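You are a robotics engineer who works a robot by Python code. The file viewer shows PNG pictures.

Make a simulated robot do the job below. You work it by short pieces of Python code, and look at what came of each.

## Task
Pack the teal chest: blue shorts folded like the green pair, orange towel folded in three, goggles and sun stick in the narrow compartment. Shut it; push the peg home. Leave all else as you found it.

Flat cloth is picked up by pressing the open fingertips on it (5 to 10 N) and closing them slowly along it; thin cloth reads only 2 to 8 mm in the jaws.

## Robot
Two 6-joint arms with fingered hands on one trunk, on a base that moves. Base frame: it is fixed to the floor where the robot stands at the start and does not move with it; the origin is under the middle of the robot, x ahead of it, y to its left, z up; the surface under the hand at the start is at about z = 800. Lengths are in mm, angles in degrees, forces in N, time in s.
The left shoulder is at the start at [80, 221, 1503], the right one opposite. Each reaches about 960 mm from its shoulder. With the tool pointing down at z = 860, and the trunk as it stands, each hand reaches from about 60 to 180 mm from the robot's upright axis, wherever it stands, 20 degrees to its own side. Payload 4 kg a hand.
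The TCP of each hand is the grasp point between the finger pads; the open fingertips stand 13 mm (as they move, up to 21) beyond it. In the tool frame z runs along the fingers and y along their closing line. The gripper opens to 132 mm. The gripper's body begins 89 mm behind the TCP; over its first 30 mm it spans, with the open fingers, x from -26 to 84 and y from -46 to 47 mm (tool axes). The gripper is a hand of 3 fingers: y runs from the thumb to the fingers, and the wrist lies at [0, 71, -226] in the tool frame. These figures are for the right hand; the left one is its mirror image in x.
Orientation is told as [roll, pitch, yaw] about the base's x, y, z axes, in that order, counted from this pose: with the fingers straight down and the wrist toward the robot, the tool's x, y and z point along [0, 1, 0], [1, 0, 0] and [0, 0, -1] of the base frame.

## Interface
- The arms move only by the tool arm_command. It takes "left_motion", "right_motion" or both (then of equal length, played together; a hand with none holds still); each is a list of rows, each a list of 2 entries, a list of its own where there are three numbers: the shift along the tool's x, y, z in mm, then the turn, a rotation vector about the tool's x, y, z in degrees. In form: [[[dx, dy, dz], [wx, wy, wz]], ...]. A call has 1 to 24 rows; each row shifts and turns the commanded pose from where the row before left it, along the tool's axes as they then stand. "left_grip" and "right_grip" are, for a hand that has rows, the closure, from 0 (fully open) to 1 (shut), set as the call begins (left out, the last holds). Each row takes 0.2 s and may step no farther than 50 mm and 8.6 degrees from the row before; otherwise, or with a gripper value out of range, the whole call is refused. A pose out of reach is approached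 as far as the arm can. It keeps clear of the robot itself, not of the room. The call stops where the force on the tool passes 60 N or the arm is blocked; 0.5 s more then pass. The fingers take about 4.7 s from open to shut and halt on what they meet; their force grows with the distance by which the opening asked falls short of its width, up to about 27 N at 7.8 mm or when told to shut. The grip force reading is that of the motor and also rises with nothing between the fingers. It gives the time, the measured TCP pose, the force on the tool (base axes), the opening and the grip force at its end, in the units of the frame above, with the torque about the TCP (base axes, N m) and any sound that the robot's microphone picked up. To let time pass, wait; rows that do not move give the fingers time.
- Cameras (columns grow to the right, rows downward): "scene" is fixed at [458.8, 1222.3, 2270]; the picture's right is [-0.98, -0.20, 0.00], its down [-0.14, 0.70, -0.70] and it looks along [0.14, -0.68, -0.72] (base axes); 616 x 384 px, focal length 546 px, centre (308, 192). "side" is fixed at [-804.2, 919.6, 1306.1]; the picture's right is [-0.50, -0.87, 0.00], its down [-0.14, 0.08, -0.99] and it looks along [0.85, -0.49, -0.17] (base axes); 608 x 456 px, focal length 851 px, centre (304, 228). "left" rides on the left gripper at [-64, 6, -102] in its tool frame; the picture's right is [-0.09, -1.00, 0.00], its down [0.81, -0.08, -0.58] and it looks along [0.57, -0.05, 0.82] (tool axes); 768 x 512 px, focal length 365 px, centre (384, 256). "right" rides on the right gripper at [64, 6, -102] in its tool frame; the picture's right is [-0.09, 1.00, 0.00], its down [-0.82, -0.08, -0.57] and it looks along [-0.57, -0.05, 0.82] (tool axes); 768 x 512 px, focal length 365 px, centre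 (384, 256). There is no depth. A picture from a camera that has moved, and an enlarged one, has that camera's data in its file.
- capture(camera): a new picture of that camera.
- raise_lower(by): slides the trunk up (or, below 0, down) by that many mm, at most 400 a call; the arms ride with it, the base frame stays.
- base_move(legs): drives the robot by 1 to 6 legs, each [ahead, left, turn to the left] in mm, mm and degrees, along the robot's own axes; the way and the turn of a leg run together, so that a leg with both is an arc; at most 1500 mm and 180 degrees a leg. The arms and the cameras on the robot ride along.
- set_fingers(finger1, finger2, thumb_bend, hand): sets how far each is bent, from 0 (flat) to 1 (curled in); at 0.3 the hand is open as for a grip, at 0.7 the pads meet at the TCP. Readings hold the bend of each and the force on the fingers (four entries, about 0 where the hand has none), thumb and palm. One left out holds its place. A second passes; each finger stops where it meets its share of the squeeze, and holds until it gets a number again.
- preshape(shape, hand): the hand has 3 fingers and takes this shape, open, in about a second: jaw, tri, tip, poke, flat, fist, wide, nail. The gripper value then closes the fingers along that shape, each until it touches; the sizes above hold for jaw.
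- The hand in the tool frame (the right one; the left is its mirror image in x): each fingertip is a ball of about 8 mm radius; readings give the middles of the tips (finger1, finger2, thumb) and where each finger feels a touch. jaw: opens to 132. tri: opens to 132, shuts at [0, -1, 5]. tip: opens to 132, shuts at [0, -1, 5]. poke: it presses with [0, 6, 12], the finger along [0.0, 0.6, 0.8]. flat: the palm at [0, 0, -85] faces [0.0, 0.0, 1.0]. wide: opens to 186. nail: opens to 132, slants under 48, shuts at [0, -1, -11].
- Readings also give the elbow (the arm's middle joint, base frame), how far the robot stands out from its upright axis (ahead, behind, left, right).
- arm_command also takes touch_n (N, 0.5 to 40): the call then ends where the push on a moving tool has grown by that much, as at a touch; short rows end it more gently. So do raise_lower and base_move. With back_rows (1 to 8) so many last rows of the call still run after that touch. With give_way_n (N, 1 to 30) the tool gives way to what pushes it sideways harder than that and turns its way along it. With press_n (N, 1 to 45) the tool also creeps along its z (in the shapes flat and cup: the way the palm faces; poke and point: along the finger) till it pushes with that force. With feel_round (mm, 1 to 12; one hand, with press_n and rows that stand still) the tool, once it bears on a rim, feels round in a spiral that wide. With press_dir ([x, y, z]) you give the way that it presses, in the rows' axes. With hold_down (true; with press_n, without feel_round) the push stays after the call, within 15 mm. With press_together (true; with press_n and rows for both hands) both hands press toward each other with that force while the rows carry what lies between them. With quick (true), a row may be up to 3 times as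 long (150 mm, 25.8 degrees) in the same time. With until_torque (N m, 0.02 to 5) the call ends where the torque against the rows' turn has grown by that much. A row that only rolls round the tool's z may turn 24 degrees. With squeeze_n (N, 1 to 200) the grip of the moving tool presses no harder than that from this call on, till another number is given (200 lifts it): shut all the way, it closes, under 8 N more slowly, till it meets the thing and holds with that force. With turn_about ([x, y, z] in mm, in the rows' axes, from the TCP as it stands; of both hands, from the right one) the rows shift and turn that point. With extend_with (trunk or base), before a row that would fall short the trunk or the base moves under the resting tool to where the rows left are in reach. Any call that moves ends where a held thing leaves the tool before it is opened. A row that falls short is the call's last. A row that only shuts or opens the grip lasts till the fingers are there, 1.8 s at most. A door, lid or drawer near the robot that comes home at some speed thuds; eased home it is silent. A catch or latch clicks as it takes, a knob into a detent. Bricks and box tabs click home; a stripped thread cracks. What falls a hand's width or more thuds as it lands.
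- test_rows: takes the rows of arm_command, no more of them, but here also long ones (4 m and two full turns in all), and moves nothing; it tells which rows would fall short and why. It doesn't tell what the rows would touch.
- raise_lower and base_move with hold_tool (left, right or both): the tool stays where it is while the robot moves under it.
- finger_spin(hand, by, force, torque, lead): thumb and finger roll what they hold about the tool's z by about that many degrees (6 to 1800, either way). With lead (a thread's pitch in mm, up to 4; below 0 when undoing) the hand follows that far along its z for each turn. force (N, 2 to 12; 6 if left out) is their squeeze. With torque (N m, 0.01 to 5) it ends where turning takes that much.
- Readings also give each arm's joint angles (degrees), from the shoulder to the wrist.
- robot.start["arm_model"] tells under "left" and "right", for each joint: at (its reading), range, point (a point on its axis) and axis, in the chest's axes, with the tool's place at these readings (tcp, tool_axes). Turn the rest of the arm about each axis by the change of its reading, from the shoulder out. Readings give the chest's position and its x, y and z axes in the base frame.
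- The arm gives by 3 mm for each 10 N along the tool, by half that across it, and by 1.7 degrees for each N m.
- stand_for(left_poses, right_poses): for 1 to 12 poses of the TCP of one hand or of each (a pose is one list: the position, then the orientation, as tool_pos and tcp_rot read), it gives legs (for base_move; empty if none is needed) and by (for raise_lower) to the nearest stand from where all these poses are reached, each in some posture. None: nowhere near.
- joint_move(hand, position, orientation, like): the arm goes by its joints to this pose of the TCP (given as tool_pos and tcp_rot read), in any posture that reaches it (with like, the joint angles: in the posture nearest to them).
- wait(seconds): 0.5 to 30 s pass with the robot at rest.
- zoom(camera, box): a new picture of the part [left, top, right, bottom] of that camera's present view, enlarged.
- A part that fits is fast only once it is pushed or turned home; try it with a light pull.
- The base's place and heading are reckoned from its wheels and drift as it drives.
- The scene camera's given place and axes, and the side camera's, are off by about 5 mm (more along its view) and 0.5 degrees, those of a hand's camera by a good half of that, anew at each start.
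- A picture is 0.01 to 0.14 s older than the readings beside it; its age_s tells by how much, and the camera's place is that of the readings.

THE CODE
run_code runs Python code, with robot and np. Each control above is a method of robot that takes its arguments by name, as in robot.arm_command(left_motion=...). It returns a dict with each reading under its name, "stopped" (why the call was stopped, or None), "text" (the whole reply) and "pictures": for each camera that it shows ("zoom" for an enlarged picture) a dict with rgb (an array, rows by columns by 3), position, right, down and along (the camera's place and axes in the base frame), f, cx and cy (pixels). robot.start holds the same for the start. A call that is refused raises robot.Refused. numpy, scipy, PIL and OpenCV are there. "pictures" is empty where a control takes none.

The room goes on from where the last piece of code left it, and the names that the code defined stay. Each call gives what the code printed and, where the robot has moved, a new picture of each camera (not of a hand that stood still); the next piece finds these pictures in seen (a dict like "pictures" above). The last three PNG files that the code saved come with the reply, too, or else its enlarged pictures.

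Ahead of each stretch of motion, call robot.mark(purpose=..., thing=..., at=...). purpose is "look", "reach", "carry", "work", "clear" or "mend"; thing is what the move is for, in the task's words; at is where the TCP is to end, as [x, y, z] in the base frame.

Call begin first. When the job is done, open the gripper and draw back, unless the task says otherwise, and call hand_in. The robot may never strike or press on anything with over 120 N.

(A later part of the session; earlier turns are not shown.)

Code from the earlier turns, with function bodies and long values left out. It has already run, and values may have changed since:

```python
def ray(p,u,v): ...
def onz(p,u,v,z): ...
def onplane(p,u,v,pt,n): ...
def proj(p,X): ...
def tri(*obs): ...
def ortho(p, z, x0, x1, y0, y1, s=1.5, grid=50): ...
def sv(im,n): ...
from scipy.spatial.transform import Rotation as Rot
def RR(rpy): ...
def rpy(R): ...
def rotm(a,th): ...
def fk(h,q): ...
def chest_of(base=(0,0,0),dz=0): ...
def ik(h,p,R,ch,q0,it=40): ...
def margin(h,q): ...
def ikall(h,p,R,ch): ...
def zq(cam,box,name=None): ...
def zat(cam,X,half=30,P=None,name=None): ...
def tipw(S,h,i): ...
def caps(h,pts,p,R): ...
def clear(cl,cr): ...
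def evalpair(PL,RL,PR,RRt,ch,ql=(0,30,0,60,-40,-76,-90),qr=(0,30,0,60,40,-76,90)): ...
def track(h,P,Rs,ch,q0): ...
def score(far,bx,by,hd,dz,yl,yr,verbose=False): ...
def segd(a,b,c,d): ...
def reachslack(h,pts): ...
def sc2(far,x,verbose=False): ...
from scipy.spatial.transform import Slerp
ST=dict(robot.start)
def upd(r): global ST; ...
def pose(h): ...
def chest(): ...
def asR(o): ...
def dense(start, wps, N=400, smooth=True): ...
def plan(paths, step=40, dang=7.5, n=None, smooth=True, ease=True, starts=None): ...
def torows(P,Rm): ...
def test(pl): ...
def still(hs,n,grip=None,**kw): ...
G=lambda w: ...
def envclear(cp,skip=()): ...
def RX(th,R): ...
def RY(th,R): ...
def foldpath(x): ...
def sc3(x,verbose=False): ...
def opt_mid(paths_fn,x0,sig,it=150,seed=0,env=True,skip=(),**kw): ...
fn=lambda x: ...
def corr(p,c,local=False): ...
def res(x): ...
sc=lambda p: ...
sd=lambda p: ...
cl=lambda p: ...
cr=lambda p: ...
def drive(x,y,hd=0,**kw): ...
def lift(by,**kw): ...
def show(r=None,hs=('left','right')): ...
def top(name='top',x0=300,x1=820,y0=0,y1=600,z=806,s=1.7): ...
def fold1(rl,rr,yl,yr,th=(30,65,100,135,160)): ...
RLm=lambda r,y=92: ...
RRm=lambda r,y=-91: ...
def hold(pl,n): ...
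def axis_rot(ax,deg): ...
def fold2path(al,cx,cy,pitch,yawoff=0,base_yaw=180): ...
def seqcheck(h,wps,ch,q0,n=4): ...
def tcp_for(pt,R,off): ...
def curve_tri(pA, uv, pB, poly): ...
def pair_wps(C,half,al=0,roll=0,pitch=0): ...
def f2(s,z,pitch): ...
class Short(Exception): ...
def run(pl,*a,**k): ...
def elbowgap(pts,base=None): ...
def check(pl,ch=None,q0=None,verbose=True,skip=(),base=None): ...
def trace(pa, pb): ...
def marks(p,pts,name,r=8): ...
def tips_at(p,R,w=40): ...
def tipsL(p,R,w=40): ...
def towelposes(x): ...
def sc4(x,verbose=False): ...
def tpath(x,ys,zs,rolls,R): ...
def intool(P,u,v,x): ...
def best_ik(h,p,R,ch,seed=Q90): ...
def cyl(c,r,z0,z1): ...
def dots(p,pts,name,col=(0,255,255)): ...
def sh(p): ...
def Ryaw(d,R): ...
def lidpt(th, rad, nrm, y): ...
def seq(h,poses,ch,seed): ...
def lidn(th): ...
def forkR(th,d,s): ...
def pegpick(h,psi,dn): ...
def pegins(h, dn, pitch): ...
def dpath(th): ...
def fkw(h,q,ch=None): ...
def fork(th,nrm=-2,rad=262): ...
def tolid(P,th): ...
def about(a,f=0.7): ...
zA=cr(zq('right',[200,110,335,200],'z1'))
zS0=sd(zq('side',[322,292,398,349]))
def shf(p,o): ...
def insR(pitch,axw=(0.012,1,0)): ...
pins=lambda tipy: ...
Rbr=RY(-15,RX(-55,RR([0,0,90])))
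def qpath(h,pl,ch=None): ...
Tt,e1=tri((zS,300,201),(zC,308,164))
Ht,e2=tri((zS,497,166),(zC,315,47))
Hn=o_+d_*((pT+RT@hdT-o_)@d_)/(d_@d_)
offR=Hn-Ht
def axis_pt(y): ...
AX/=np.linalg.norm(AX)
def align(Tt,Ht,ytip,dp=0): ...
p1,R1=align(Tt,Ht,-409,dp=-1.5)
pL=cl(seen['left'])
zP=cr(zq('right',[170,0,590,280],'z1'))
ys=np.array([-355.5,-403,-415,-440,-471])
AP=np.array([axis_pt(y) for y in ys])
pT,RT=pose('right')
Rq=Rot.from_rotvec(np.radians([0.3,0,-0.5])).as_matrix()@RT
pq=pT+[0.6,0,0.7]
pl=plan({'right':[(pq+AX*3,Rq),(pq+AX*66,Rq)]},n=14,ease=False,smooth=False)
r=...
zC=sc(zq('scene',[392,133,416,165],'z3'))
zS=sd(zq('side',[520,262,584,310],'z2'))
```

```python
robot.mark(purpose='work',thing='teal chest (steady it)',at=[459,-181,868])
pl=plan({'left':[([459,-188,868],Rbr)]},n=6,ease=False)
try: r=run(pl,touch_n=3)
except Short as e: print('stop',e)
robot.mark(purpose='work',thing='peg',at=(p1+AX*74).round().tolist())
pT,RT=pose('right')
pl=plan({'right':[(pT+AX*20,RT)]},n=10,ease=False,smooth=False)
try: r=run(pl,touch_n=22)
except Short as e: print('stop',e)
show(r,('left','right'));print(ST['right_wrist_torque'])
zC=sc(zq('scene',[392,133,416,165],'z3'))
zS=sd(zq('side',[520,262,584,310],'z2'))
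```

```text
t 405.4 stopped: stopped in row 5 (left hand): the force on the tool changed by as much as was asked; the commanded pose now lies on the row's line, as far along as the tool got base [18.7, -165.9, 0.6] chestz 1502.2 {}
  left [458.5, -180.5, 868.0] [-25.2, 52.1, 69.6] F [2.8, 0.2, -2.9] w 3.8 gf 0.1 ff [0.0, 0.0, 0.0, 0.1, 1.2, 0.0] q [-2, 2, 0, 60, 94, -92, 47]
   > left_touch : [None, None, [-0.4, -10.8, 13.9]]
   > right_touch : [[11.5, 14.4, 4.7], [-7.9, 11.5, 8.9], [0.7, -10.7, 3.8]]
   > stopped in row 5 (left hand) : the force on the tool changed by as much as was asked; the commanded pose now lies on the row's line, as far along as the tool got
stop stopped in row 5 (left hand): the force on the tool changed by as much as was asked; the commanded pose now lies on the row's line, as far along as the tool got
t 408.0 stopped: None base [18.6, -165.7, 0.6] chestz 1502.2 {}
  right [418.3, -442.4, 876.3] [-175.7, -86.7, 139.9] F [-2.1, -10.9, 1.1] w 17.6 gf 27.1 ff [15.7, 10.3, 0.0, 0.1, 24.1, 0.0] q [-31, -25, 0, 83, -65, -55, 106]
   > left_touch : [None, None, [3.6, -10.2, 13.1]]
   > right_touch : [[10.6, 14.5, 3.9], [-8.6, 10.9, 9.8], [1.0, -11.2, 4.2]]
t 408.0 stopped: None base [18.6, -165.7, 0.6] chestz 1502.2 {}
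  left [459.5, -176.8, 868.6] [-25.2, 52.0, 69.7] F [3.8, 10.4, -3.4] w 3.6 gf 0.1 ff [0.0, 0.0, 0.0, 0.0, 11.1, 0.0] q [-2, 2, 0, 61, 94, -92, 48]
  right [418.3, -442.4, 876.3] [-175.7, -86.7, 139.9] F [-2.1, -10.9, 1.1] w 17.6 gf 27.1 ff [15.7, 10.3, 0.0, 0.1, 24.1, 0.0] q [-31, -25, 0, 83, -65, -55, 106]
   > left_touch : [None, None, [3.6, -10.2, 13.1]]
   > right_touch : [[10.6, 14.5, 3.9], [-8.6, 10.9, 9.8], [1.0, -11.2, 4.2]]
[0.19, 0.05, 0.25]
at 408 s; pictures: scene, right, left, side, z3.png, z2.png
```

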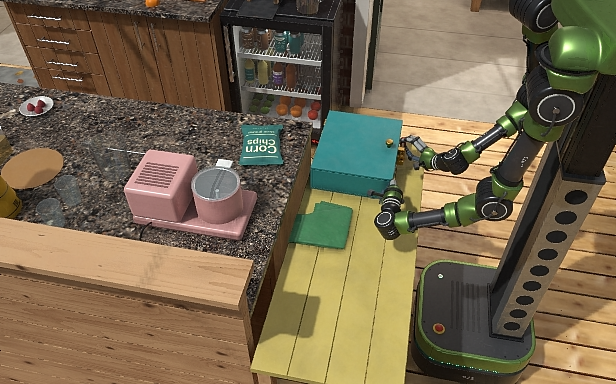

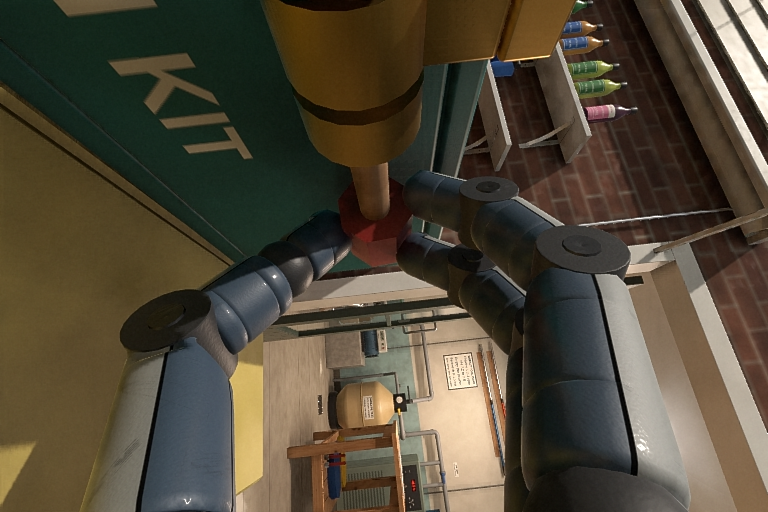

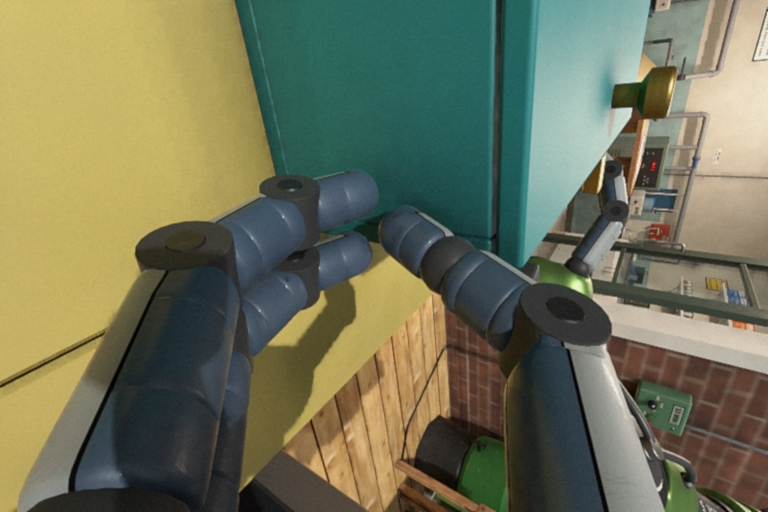

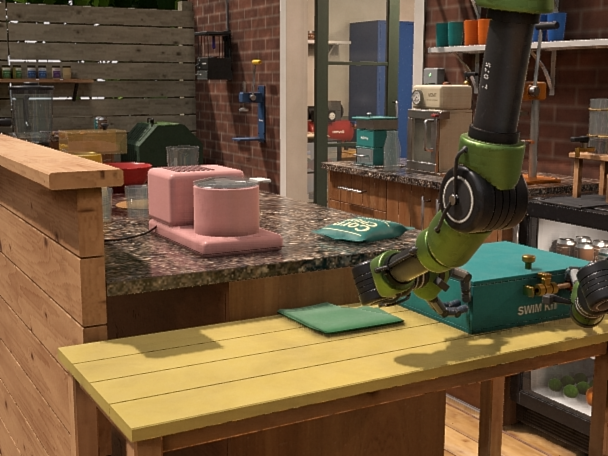

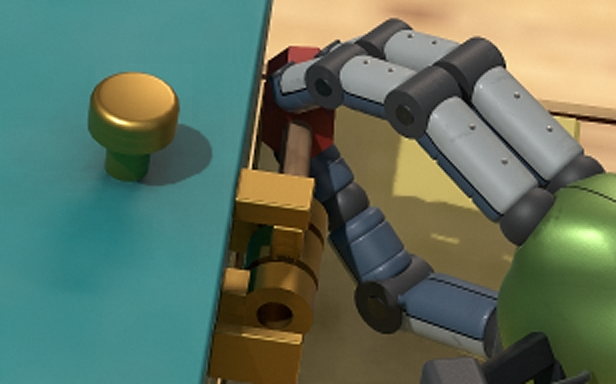

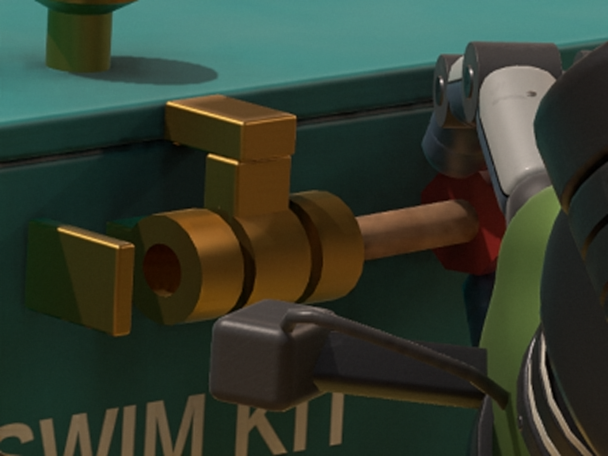

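```python
AX2=np.array([0.028,1,0]);AX2/=np.linalg.norm(AX2)
def push(dr,dl,n,tn,dx=0):
    pT,RT=pose('right');pl_,Rl_=pose('left')
    pl=plan({'right':[(pT+AX2*dr+[dx,0,0],RT)],'left':[(pl_-[0,dl,0],Rl_)]},n=n,ease=False,smooth=False)
    try: r=run(pl,touch_n=tn)
    except Short as e: print('stop',e)
    print('torque',ST['right_wrist_torque'],[l for l in ST if 'sound' in l.lower()],ST.get('sound'))
push(22,3,11,22)
zC=sc(zq('scene',[392,133,416,165],'z3'))
zS=sd(zq('side',[520,262,584,310],'z2'))
```

```text
t 410.8 stopped: None base [18.6, -165.8, 0.6] chestz 1502.2 {}
  right [418.0, -420.9, 876.7] [-175.4, -86.6, 139.3] F [-4.2, -13.7, 1.3] w 17.6 gf 27.2 ff [16.3, 10.6, 0.0, 0.0, 24.3, 0.0] q [-37, -23, 0, 82, -63, -60, 108]
  left [458.7, -178.8, 868.2] [-25.1, 51.9, 69.8] F [2.7, 15.9, -5.4] w 3.6 gf 0.1 ff [0.1, 0.0, 0.0, 0.1, 17.0, 0.1] q [-2, 2, 0, 61, 94, -92, 48]
   > left_touch : [None, None, [3.3, -9.7, 13.7]]
   > right_touch : [[10.5, 13.0, 2.8], [-7.6, 11.0, 10.1], [0.8, -10.5, 5.6]]
torque [0.19, 0.06, 0.2] [] None
at 411 s; pictures: scene, right, side, z3.png, z2.png
```

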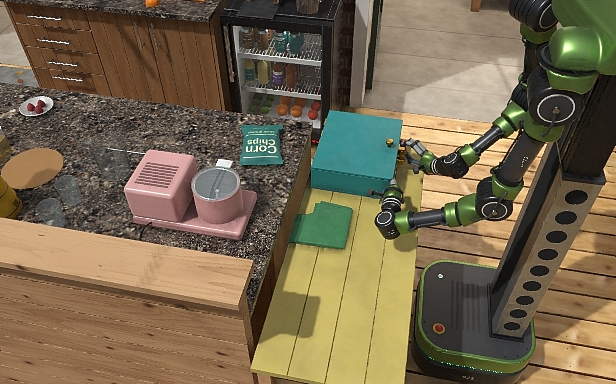

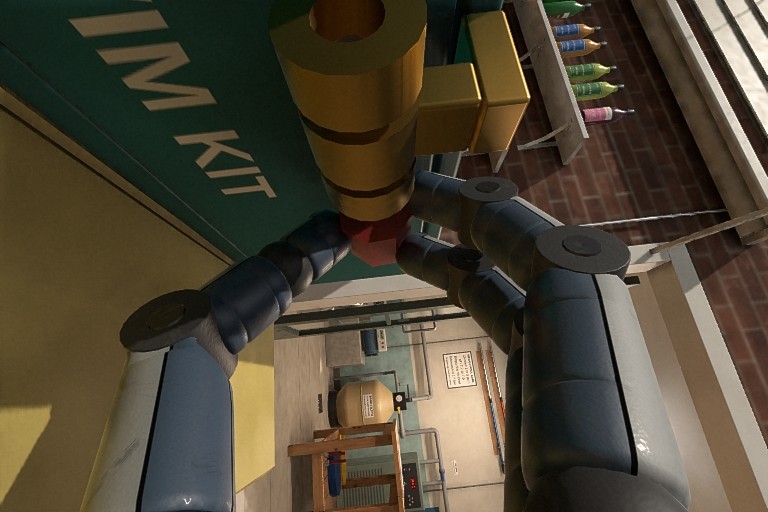

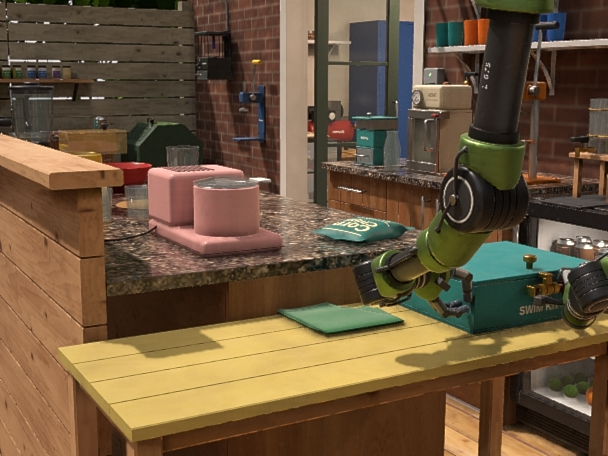

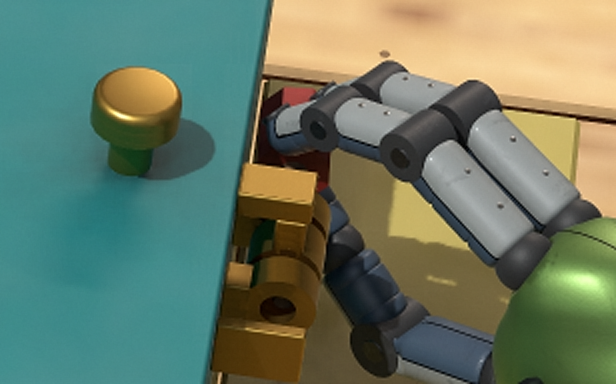

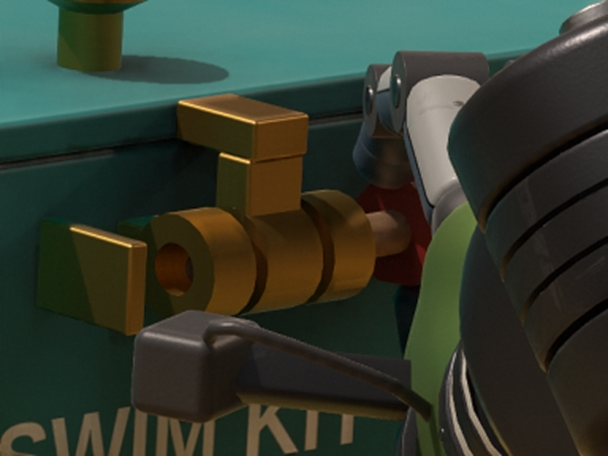

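```python
push(18,1.5,10,20,dx=-1.2)
zC=sc(zq('scene',[392,133,416,165],'z3'))
zS=sd(zq('side',[520,262,584,310],'z2'))
```

```text
t 413.2 stopped: None base [18.7, -165.7, 0.7] chestz 1502.2 {}
  right [417.3, -402.6, 876.8] [-174.2, -86.6, 138.2] F [-4.6, -12.9, 1.2] w 17.6 gf 27.8 ff [16.3, 11.1, 0.0, 0.0, 24.3, 0.0] q [-42, -22, 0, 81, -61, -64, 110]
  left [458.7, -178.3, 868.0] [-25.0, 51.9, 69.8] F [2.7, 18.7, -6.8] w 3.2 gf 0.1 ff [0.1, 0.1, 0.0, 0.0, 19.5, 0.0] q [-2, 2, 0, 61, 94, -92, 48]
   > left_touch : [None, None, [4.7, -11.3, 14.2]]
   > right_touch : [[11.0, 13.0, 4.0], [-7.9, 11.5, 10.0], [0.6, -11.2, 5.0]]
torque [0.18, 0.03, 0.16] [] None
at 413 s; pictures: scene, right, side, z3.png, z2.png
```

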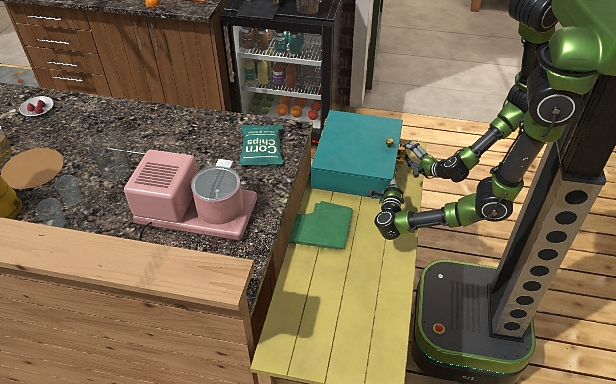

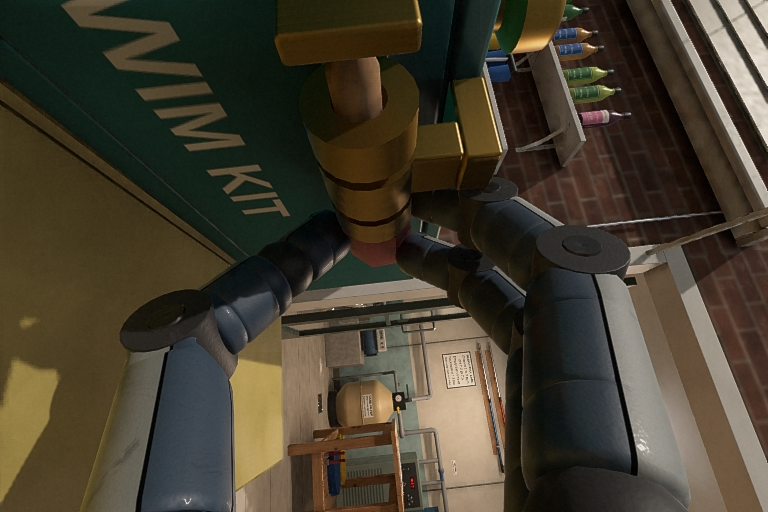

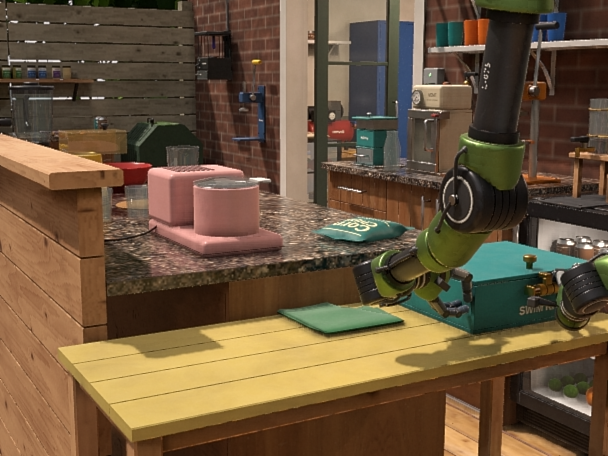

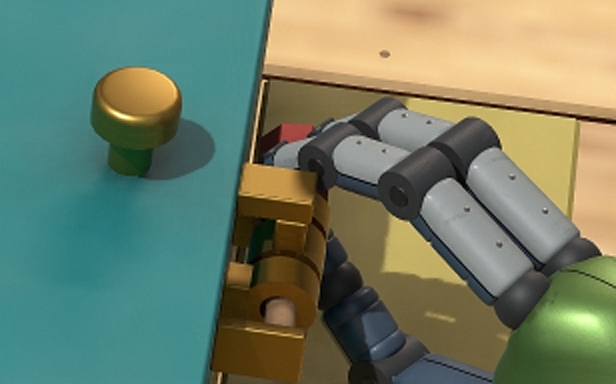

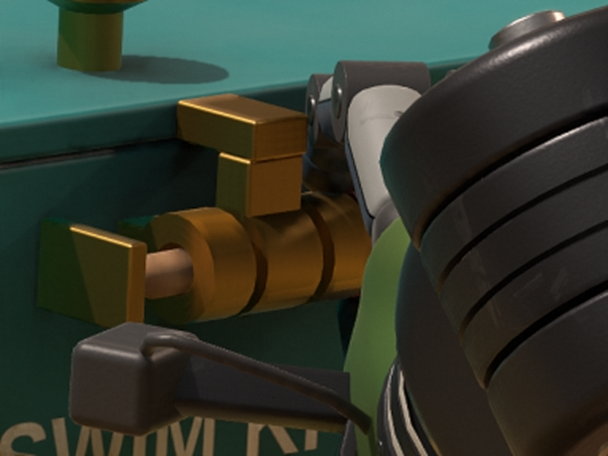

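```python
push(12,0,10,16)
print(r['text'][-300:] if False else '')
zC=sc(zq('scene',[392,133,416,165],'z3'))
zS=sd(zq('side',[520,262,584,310],'z2'))
zP=cr(zq('right',[240,20,540,290],'z1'))
```

```text
t 415.6 stopped: None base [18.6, -165.8, 0.6] chestz 1502.3 {}
  right [414.1, -396.1, 875.6] [-177.6, -86.7, 141.3] F [-9.9, -22.4, 1.4] w 18.4 gf 27.5 ff [23.6, 11.2, 0.0, 0.0, 24.2, 0.0] q [-45, -21, 0, 81, -60, -66, 111]
  left [458.7, -178.4, 868.1] [-25.0, 51.7, 69.9] F [4.0, 21.9, -7.5] w 3.2 gf 0.0 ff [0.0, 0.1, 0.0, 0.1, 22.8, 0.1] q [-2, 2, 0, 61, 94, -92, 48]
   > left_touch : [None, None, [3.2, -11.0, 14.1]]
   > right_touch : [[12.8, 20.2, 1.9], [-7.2, 13.0, 12.7], [1.3, -8.0, 4.3]]
torque [0.37, -0.06, 0.13] [] None
at 416 s; pictures: scene, right, side, z3.png, z2.png, z1.png
```

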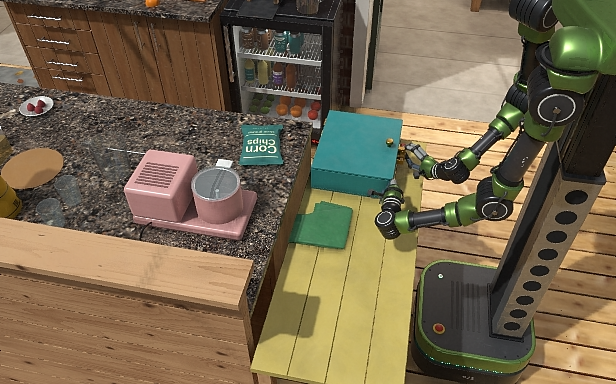

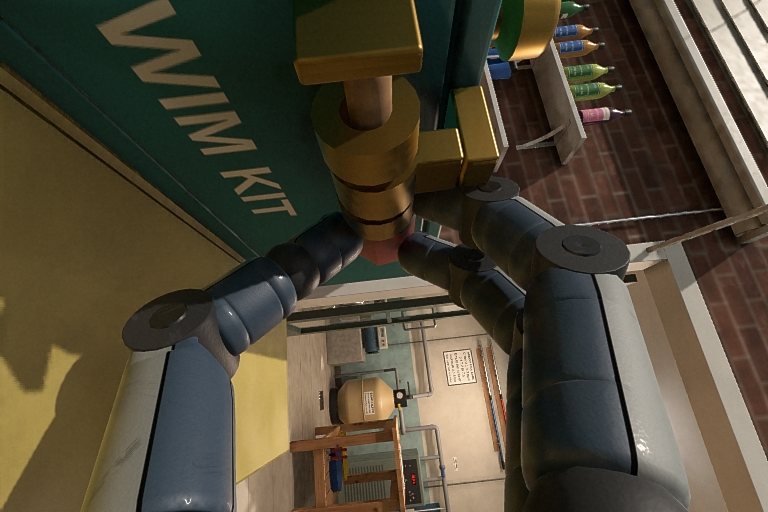

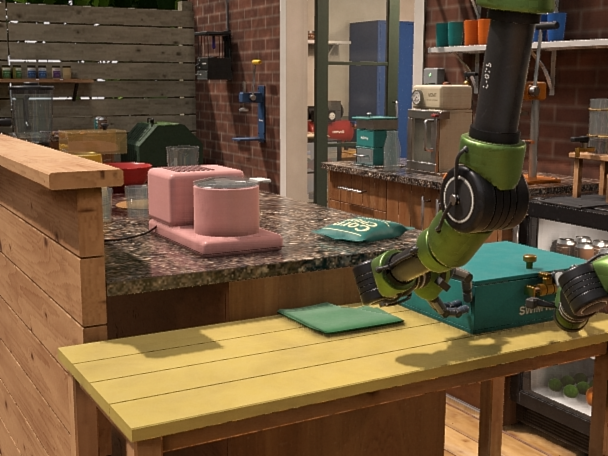

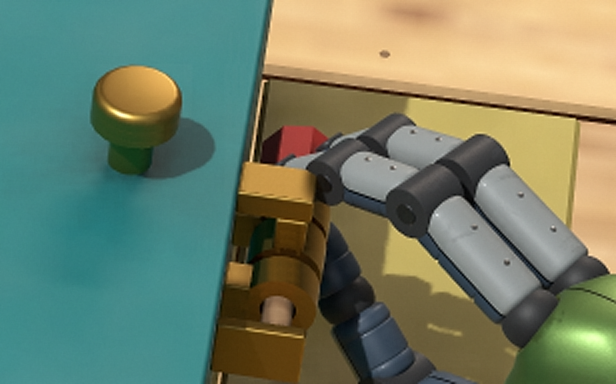

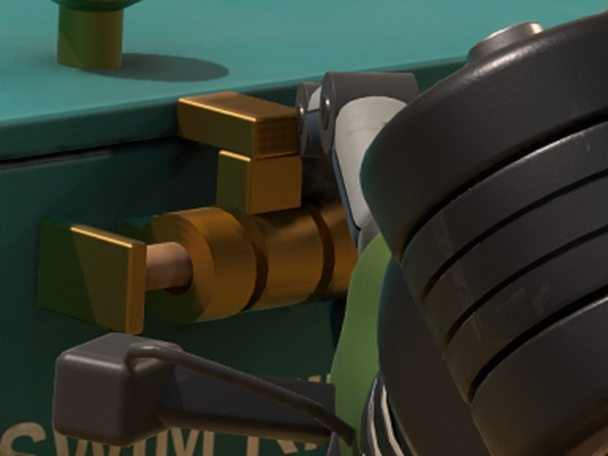

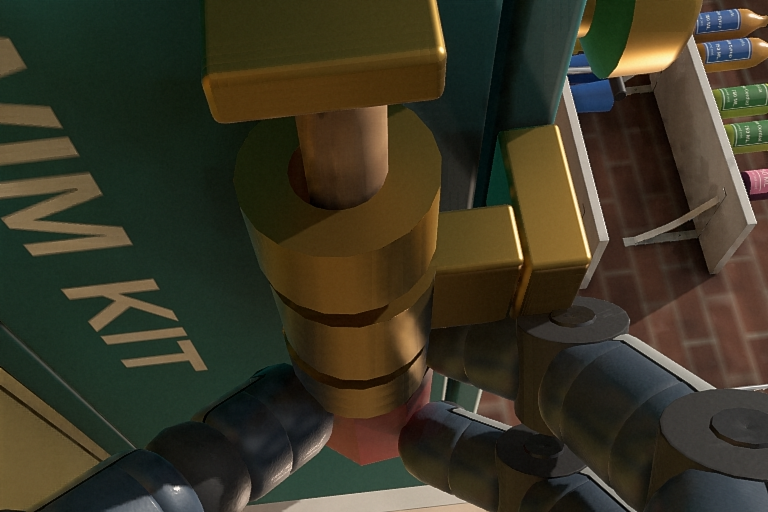

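```python
push(-10.5,-6,4,40,dx=-3.5)
robot.mark(purpose='clear',thing='peg',at=[385,-440,880])
r=still(['right'],1,grip={'right':G(40)})
pT,RT=pose('right')
pl=plan({'right':[(pT+[-14,-8,0],RT),(pT+[-34,-36,0],RT)]},step=12)
o,q=check(pl,skip=('chest','peg'))
r=run(pl)
zC=sc(zq('scene',[392,133,416,165],'z3'))
zS=sd(zq('side',[520,262,584,310],'z2'))
zP=cr(zq('right',[200,0,540,230],'z1'))
```

```text
t 417.0 stopped: None base [18.8, -165.8, 0.6] chestz 1502.2 {}
  right [414.6, -400.8, 875.8] [-175.5, -86.7, 139.6] F [-2.8, -10.2, -1.7] w 17.0 gf 27.5 ff [15.7, 8.9, 0.0, 0.1, 22.7, 0.1] q [-44, -22, 0, 81, -61, -65, 110]
  left [458.9, -175.4, 868.0] [-25.0, 51.9, 69.8] F [3.4, 11.9, -7.7] w 3.8 gf 0.0 ff [0.0, 0.0, 0.1, 0.0, 12.4, 0.0] q [-2, 2, 0, 61, 94, -92, 48]
   > left_touch : [None, None, [3.1, -19.3, 16.8]]
   > right_touch : [[13.5, 16.9, 3.8], [-7.1, 12.9, 13.4], [2.4, -7.6, 3.7]]
torque [0.17, 0.05, 0.11] [] None
t 418.6 stopped: None base [18.6, -165.8, 0.6] chestz 1502.3 {}
  right [414.9, -398.7, 876.6] [-179.6, -86.6, 144.0] F [-2.5, -2.7, 0.3] w 42.8 gf 0.1 ff [2.3, 0.0, 0.0, 0.0, 0.1, 0.1] q [-44, -22, 0, 81, -61, -65, 110]
   > left_mean force : [3.83, 6.36, -4.45]
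   > left_touch : [None, None, [4.4, -14.6, 15.8]]
   > right_mean force : [-3.6, -7.03, -2.05]
   > right_touch : [[15.4, 34.0, -2.2], None, None]
rows 5 L err 0 marg 23 dq 0 | R err 0 marg 38 dq 2 | clear 82 at 0 env (355, 'counter', 4, 'right', 1) elbow 145 qend {'left': [-2, 3, 0, 60, 94, -92, 47], 'right': [-42, -28, 0, 84, -62, -63, 112]}
t 420.3 stopped: None base [18.7, -165.8, 0.6] chestz 1502.3 {}
  right [381.4, -433.9, 876.7] [-176.1, -86.6, 140.6] F [-1.6, 0.2, 0.0] w 40.0 gf 0.0 ff [0.1, 0.1, 0.0, 0.0, 0.0, 0.1] q [-43, -28, 0, 85, -62, -63, 113]
at 420 s; pictures: scene, right, side, z3.png, z2.png, z1.png
```

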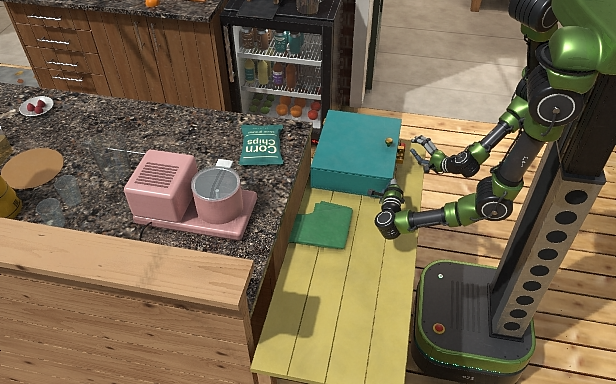

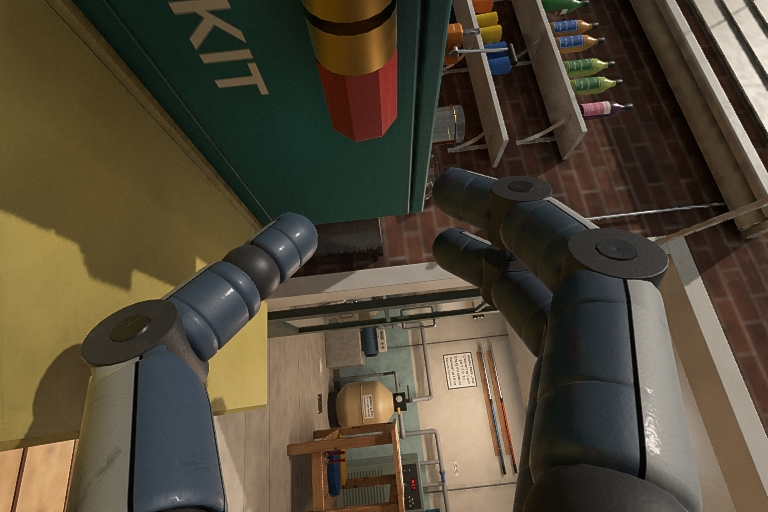

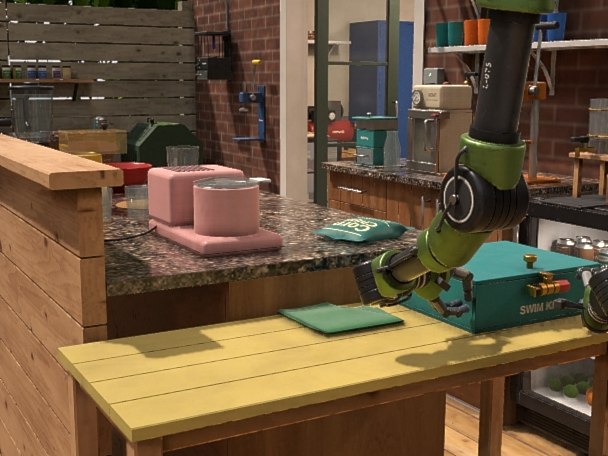

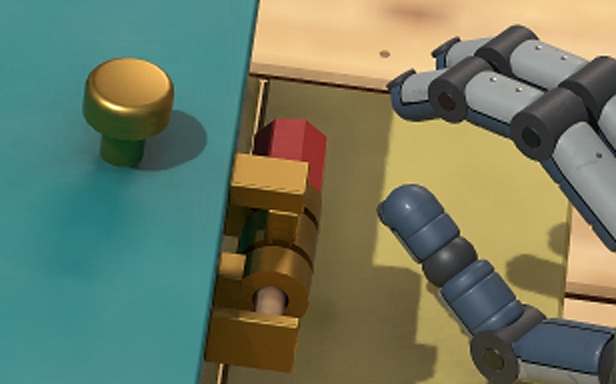

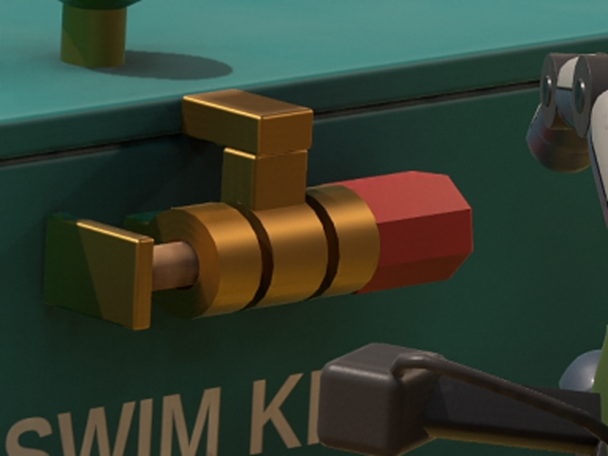

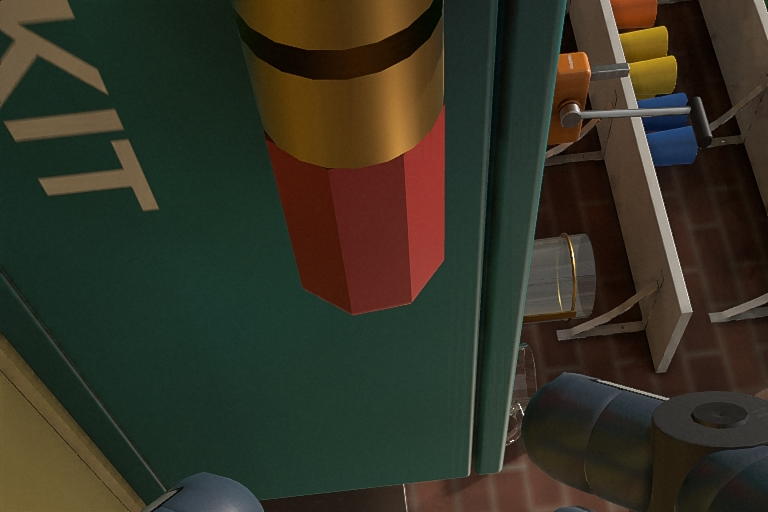

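```python
xa=420.4+offR[0];
for nm,uv,dx in [('gap edge mid ring',(345,50),-12),('A +y edge',(345,80),-12),('A entry edge',(350,167),-12),('head end',(383,308),-11.4)]:
    print(nm,onplane(zP,*uv,[xa+dx,0,0],[1,0,0]).round(1))
print('head height on table', tri((zA,333,383),(zS0,275,318)), tri((zA,333,490),(zS0,275,435)) )
E,e=tri((zS,472,210),(zC,323,135)); print(E,e)
print(ST['left_ft_force'],pose('left')[0])
```

```text
gap edge mid ring [ 412.4 -380.7  877. ]
A +y edge [ 412.4 -384.   876.5]
A entry edge [ 412.4 -395.5  875.8]
head end [ 413.  -423.2  877.6]
head height on table (array([500.3,  36.4, 827. ]), [2.9, 2.9]) (array([500.1,  36.1, 798. ]), [2.8, 2.8])
[ 411.6 -436.6  883.9] [0.1, 0.1]
[2.7, -1.1, -2.7] [ 458.5 -179.3  869. ]
at 420 s; pictures: none, as the robot has not moved
```

```python
az=np.radians(8);zt=np.array([np.cos(az),np.sin(az),0.03]);zt/=np.linalg.norm(zt);yt=np.array([0,0,1.])-zt*zt[2];yt/=np.linalg.norm(yt);Rg2=np.c_[np.cross(yt,zt),yt,zt]
pc=np.array([423,-413.5,878])-5*zt
pT,RT=pose('right');SL=Slerp([0,1],Rot.from_matrix([RT,Rg2]))
pl_,Rl_=pose('left')
pl=plan({'right':[(pc+[-28,-8,0],SL(.8).as_matrix()),(pc,Rg2)],'left':[(pl_-[0,2,0],Rl_),(pl_-[0,4.5,0],Rl_)]},step=12,dang=7)
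o,q=check(pl,skip=('chest','peg'))
robot.mark(purpose='reach',thing='peg',at=pc.round().tolist())
r=run(pl)
zP=cr(zq('right',[240,100,540,300],'z1'))
```

```text
rows 8 L err 0 marg 23 dq 0 | R err 0 marg 30 dq 25 | clear 130 at 0 env (270, 'counter', 5, 'left', 1) elbow -32 qend {'left': [-3, 3, 0, 59, 95, -91, 47], 'right': [34, -30, 0, 87, -111, 33, 86]}
t 421.9 stopped: None base [18.7, -165.8, 0.6] chestz 1502.3 {}
  right [387.6, -424.4, 878.1] [-172.5, -87.5, 165.1] F [-0.8, -0.4, -0.6] w 40.0 gf 0.0 ff [0.0, 0.0, 0.0, 0.0, 0.0, 0.0] q [10, -36, 0, 89, -91, 1, 89]
  left [459.1, -181.3, 869.0] [-25.2, 52.1, 69.6] F [2.7, -1.2, -2.3] w 4.0 gf 0.1 ff [0.1, 0.0, 0.0, 0.1, 0.1, 0.0] q [-3, 2, 0, 60, 94, -92, 48]
   > right hand out of reach, approached as far as the arm can : row 5 (row 5: the arm would meet the robot's body; short by 3.0 mm and 5.0 degrees)
Traceback (most recent call last):
  File "code213", line 8, in <module>
    r=run(pl)
  File "code56", line 6, in run
    if r['stopped'] or any('out of reach' in x for x in r): raise Short(r['stopped'] or [ (x,r[x]) for x in r if 'out of reach' in x])
                                                            ^^^^^^^^^^^^^^^^^^^^^^^^^^^^^^^^^^^^^^^^^^^^^^^^^^^^^^^^^^^^^^^^^^^^^^^^^^
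Short: [('right hand out of reach, approached as far as the arm can', "row 5 (row 5: the arm would meet the robot's body; short by 3.0 mm and 5.0 degrees)")]
at 422 s; pictures: scene, right, side
```

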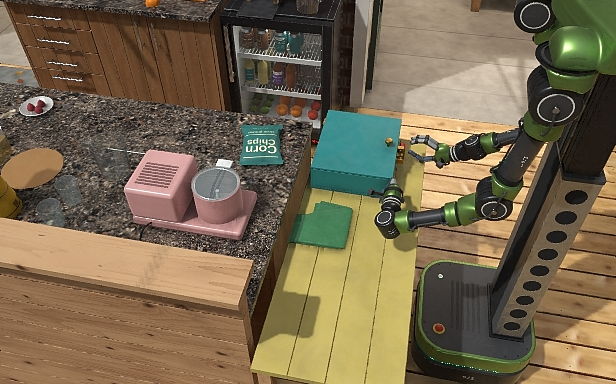

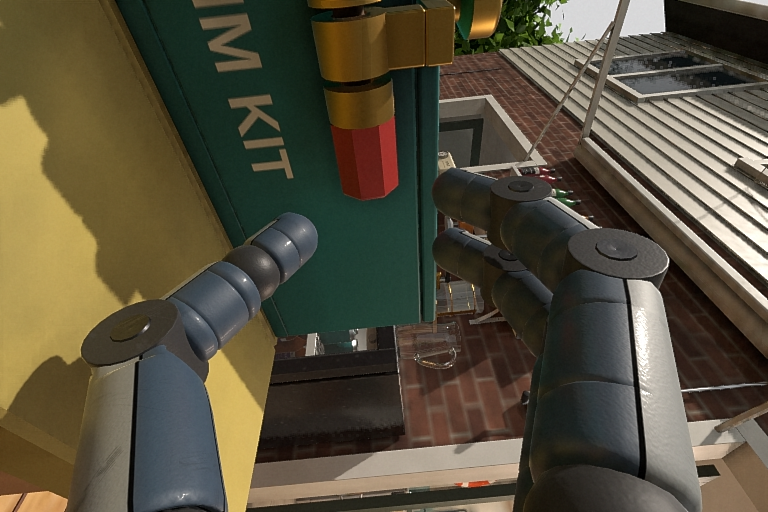

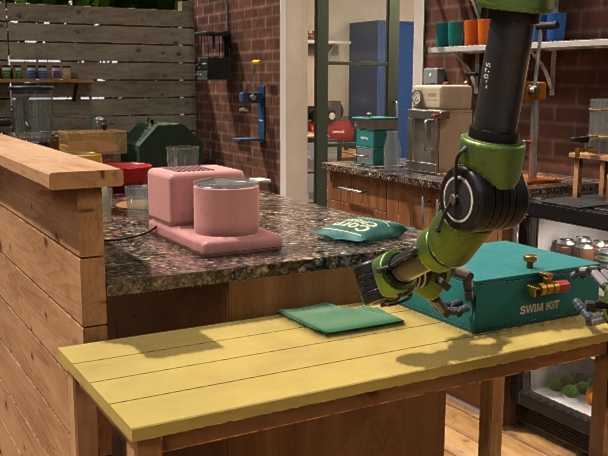

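```python
print(pose('right')); print(pose('left'))
a=zq('side',[520,262,584,310],'z2'); b=zq('scene',[392,133,416,165],'z3')
r=robot.capture(camera='right')
from PIL import Image
Image.fromarray(r['pictures']['right']['rgb']).save('r_now.png')
print(r['text'][:1500])
```

```text
(array([ 387.6, -424.4,  878.1]), array([[ 0.13, -0.04,  0.99],
       [ 0.99,  0.01, -0.13],
       [-0.01,  1.  ,  0.04]]))
(array([ 459.1, -181.3,  869. ]), array([[-0.97,  0.21,  0.15],
       [ 0.  ,  0.58, -0.82],
       [-0.26, -0.79, -0.56]]))
taken
at 422 s; pictures: z2.png, z3.png, r_now.png
```

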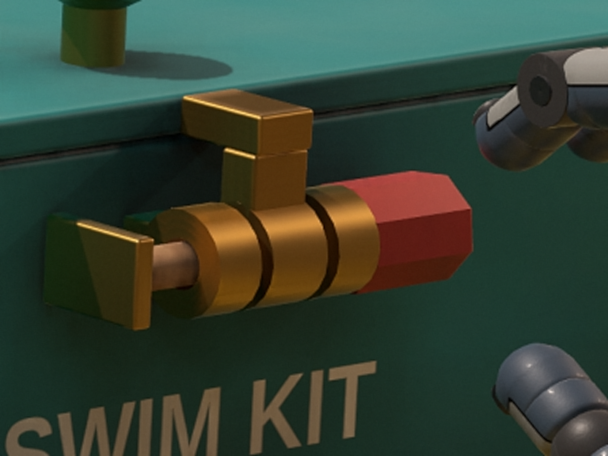

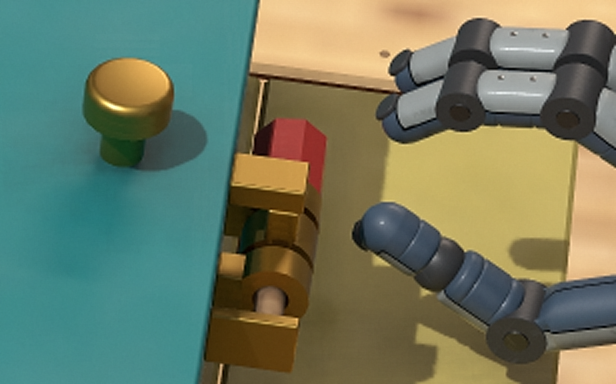

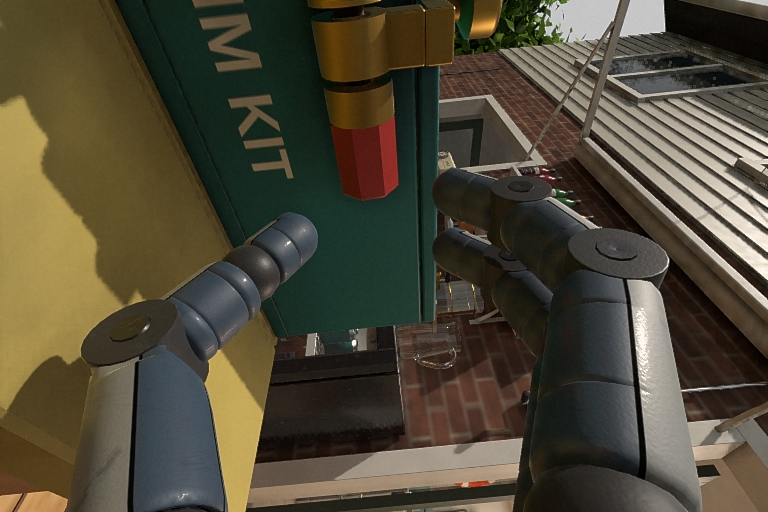

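```python
a=zq('right',[300,60,428,145],'z1'); b=zq('side',[523,280,551,301],'z2'); c=zq('scene',[396,150,410,166],'z3')
```

```text
at 422 s; pictures: z1.png, z2.png, z3.png
```

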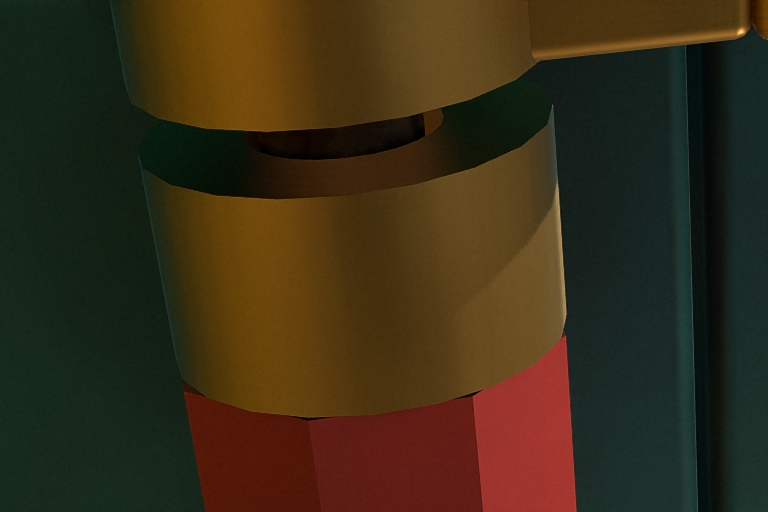

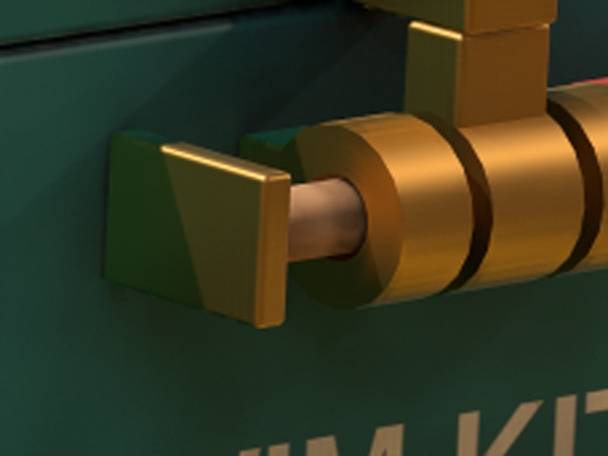

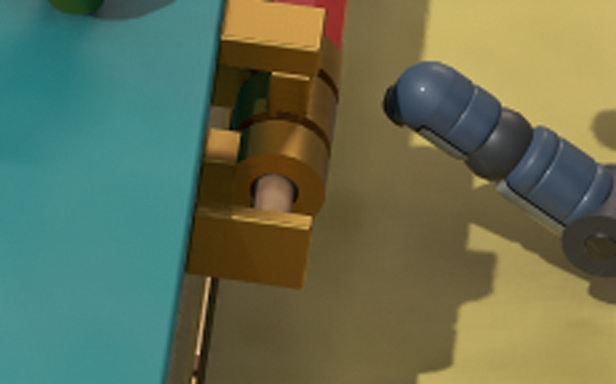

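```python
from scipy.optimize import least_squares
P=a if isinstance(a,dict) and 'f' in a else None
print(type(a), list(a.keys()) if isinstance(a,dict) else None)
def prj(P,X):
    d=np.atleast_2d(X)-np.array(P['position'])
    z=d@np.array(P['along'])
    return np.c_[P['cx']+P['f']*(d@np.array(P['right']))/z, P['cy']+P['f']*(d@np.array(P['down']))/z]
# rim of first eye (head side), rim of first eye (far side), head corners
rimB=np.array([(183,380),(205,397),(240,410),(310,417),(380,412),(430,404),(472,394),(510,377),(545,355),(562,338)])
rimT=np.array([(146,168),(178,185),(222,196),(275,199),(340,197),(400,190),(460,177),(505,159),(540,137)])
hc=np.array([(185,391),(310,420),(473,396),(566,335)])
th=np.radians(np.linspace(60,300,1441))
def circ(c,ax,r,t):
    ax=ax/np.linalg.norm(ax); u=np.cross(ax,[0,0,1.]); u/=np.linalg.norm(u); v=np.cross(u,ax)
    return c+r*(np.outer(np.cos(t),u)+np.outer(np.sin(t),v))
def res(p):
    yB,z0,re,L,ax_,az_,gap,rh,ph=p
    ax=np.array([ax_,1,az_]); c=np.array([423.5,yB,z0]); axn=ax/np.linalg.norm(ax)
    o=[]
    for pts,cc in ((rimB,c),(rimT,c+L*axn)):
        q=prj(P,circ(cc,ax,re,th))
        o+=list(np.min(np.linalg.norm(pts[:,None]-q[None],axis=2),axis=1))
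    q=prj(P,circ(c-gap*axn,ax,rh,np.radians(ph-45*np.arange(4))))
    o+=list((q-hc).ravel())
    o+=[ax_*50,az_*50]
    return o
s=least_squares(res,[-395.5,878,13,14,0,0,0.3,13,245],diff_step=1e-3)
print(np.round(s.x,2), np.round(np.abs(s.fun).max(),1))
```

```text
<class 'dict'> ['position', 'right', 'down', 'along', 'f', 'cx', 'cy', 'age_s', 'rgb']
[-396.95  873.59   11.97   11.52   -0.03    0.02    0.35   11.89  240.35] 3.1
at 422 s; pictures: none, as the robot has not moved
```

```python
pr,Rr=pose('right'); pl_,Rl=pose('left')
def yawed(R,deg): return Rot.from_euler('z',deg,degrees=True).as_matrix()@R
def tilt(R,deg):
    # pitch fingers downward about the tool x axis' horizontal direction
    ax=np.cross([0,0,1.],R[:,2]); ax/=np.linalg.norm(ax)
    return Rot.from_rotvec(np.radians(deg)*ax).as_matrix()@R
for (tp,yw,tl) in [((370,-470,980),-18,15),((375,-480,990),-20,25),((380,-460,990),-15,0)]:
    R2=tilt(yawed(Rr,yw),tl)
    plx=plan({'right':[(np.array(tp,float),R2)],'left':[(pl_+np.array([-5,35,15.]),Rl),(np.array([430,-70,980.]),Rl)]},n=12)
    print(tp,yw,tl,np.round(R2[:,2],2)); check(plx,skip=('chest','peg'))
Image.fromarray(robot.capture(camera='scene')['pictures']['scene']['rgb']).resize((1232,768)).save('s_now.png')
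Image.fromarray(robot.capture(camera='side')['pictures']['side']['rgb']).resize((1216,912)).save('d_now.png')
```

```text
Traceback (most recent call last):
  File "code217", line 9, in <module>
    plx=plan({'right':[(np.array(tp,float),R2)],'left':[(pl_+np.array([-5,35,15.]),Rl),(np.array([430,-70,980.]),Rl)]},n=12)
  File "code14", line 39, in plan
    P=PchipInterpolator(s,Ps)(t) if (smooth and K>1) else np.array([np.interp(t,s,Ps[:,i]) for i in range(3)]).T
                                                                    ~~~~~~~~~^^^^^^^^^^^^^
ValueError: fp and xp are not of the same length.
at 422 s; pictures: none, as the robot has not moved
```

```python
for (tp,yw,tl) in [((370,-470,980),-18,15),((375,-480,990),-20,25),((380,-460,990),-15,0)]:
    R2=tilt(yawed(Rr,yw),tl); R1=tilt(yawed(Rr,yw/3),tl/3)
    tp=np.array(tp,float)
    plx=plan({'right':[(pr+(tp-pr)/3+np.array([-6,0,0.]),R1),(tp,R2)],'left':[(pl_+np.array([-7,42,25.]),Rl),(np.array([430,-70,980.]),Rl)]},n=12)
    print(tp,yw,tl,np.round(R2[:,2],2)); check(plx,skip=('chest','peg'))
Image.fromarray(robot.capture(camera='scene')['pictures']['scene']['rgb']).resize((1232,768)).save('s_now.png')
Image.fromarray(robot.capture(camera='side')['pictures']['side']['rgb']).resize((1216,912)).save('d_now.png')
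```

```text
[ 370. -470.  980.] -18 15 [ 0.88 -0.42 -0.22]
rows 12 L err 0 marg 6 dq 3 | R err 171 marg 0 dq 69 | clear 177 at 0 env (272, 'counter', 5, 'left', 1) elbow 38 qend {'left': [17, -7, 0, 90, 93, -109, 70], 'right': [-3, -51, 0, 126, -164, 31, 172]}
[ 375. -480.  990.] -20 25 [ 0.82 -0.43 -0.38]
rows 12 L err 0 marg 6 dq 3 | R err 162 marg 0 dq 70 | clear 177 at 0 env (271, 'counter', 5, 'left', 1) elbow 39 qend {'left': [17, -7, 0, 90, 93, -109, 70], 'right': [5, -48, 0, 133, -164, 52, 172]}
[ 380. -460.  990.] -15 0 [ 0.92 -0.38  0.04]
rows 12 L err 0 marg 6 dq 3 | R err 101 marg 0 dq 65 | clear 177 at 0 env (272, 'counter', 5, 'left', 1) elbow 37 qend {'left': [17, -7, 0, 90, 93, -109, 70], 'right': [2, -47, 0, 115, -164, 12, 172]}
at 422 s; pictures: s_now.png, d_now.png
```

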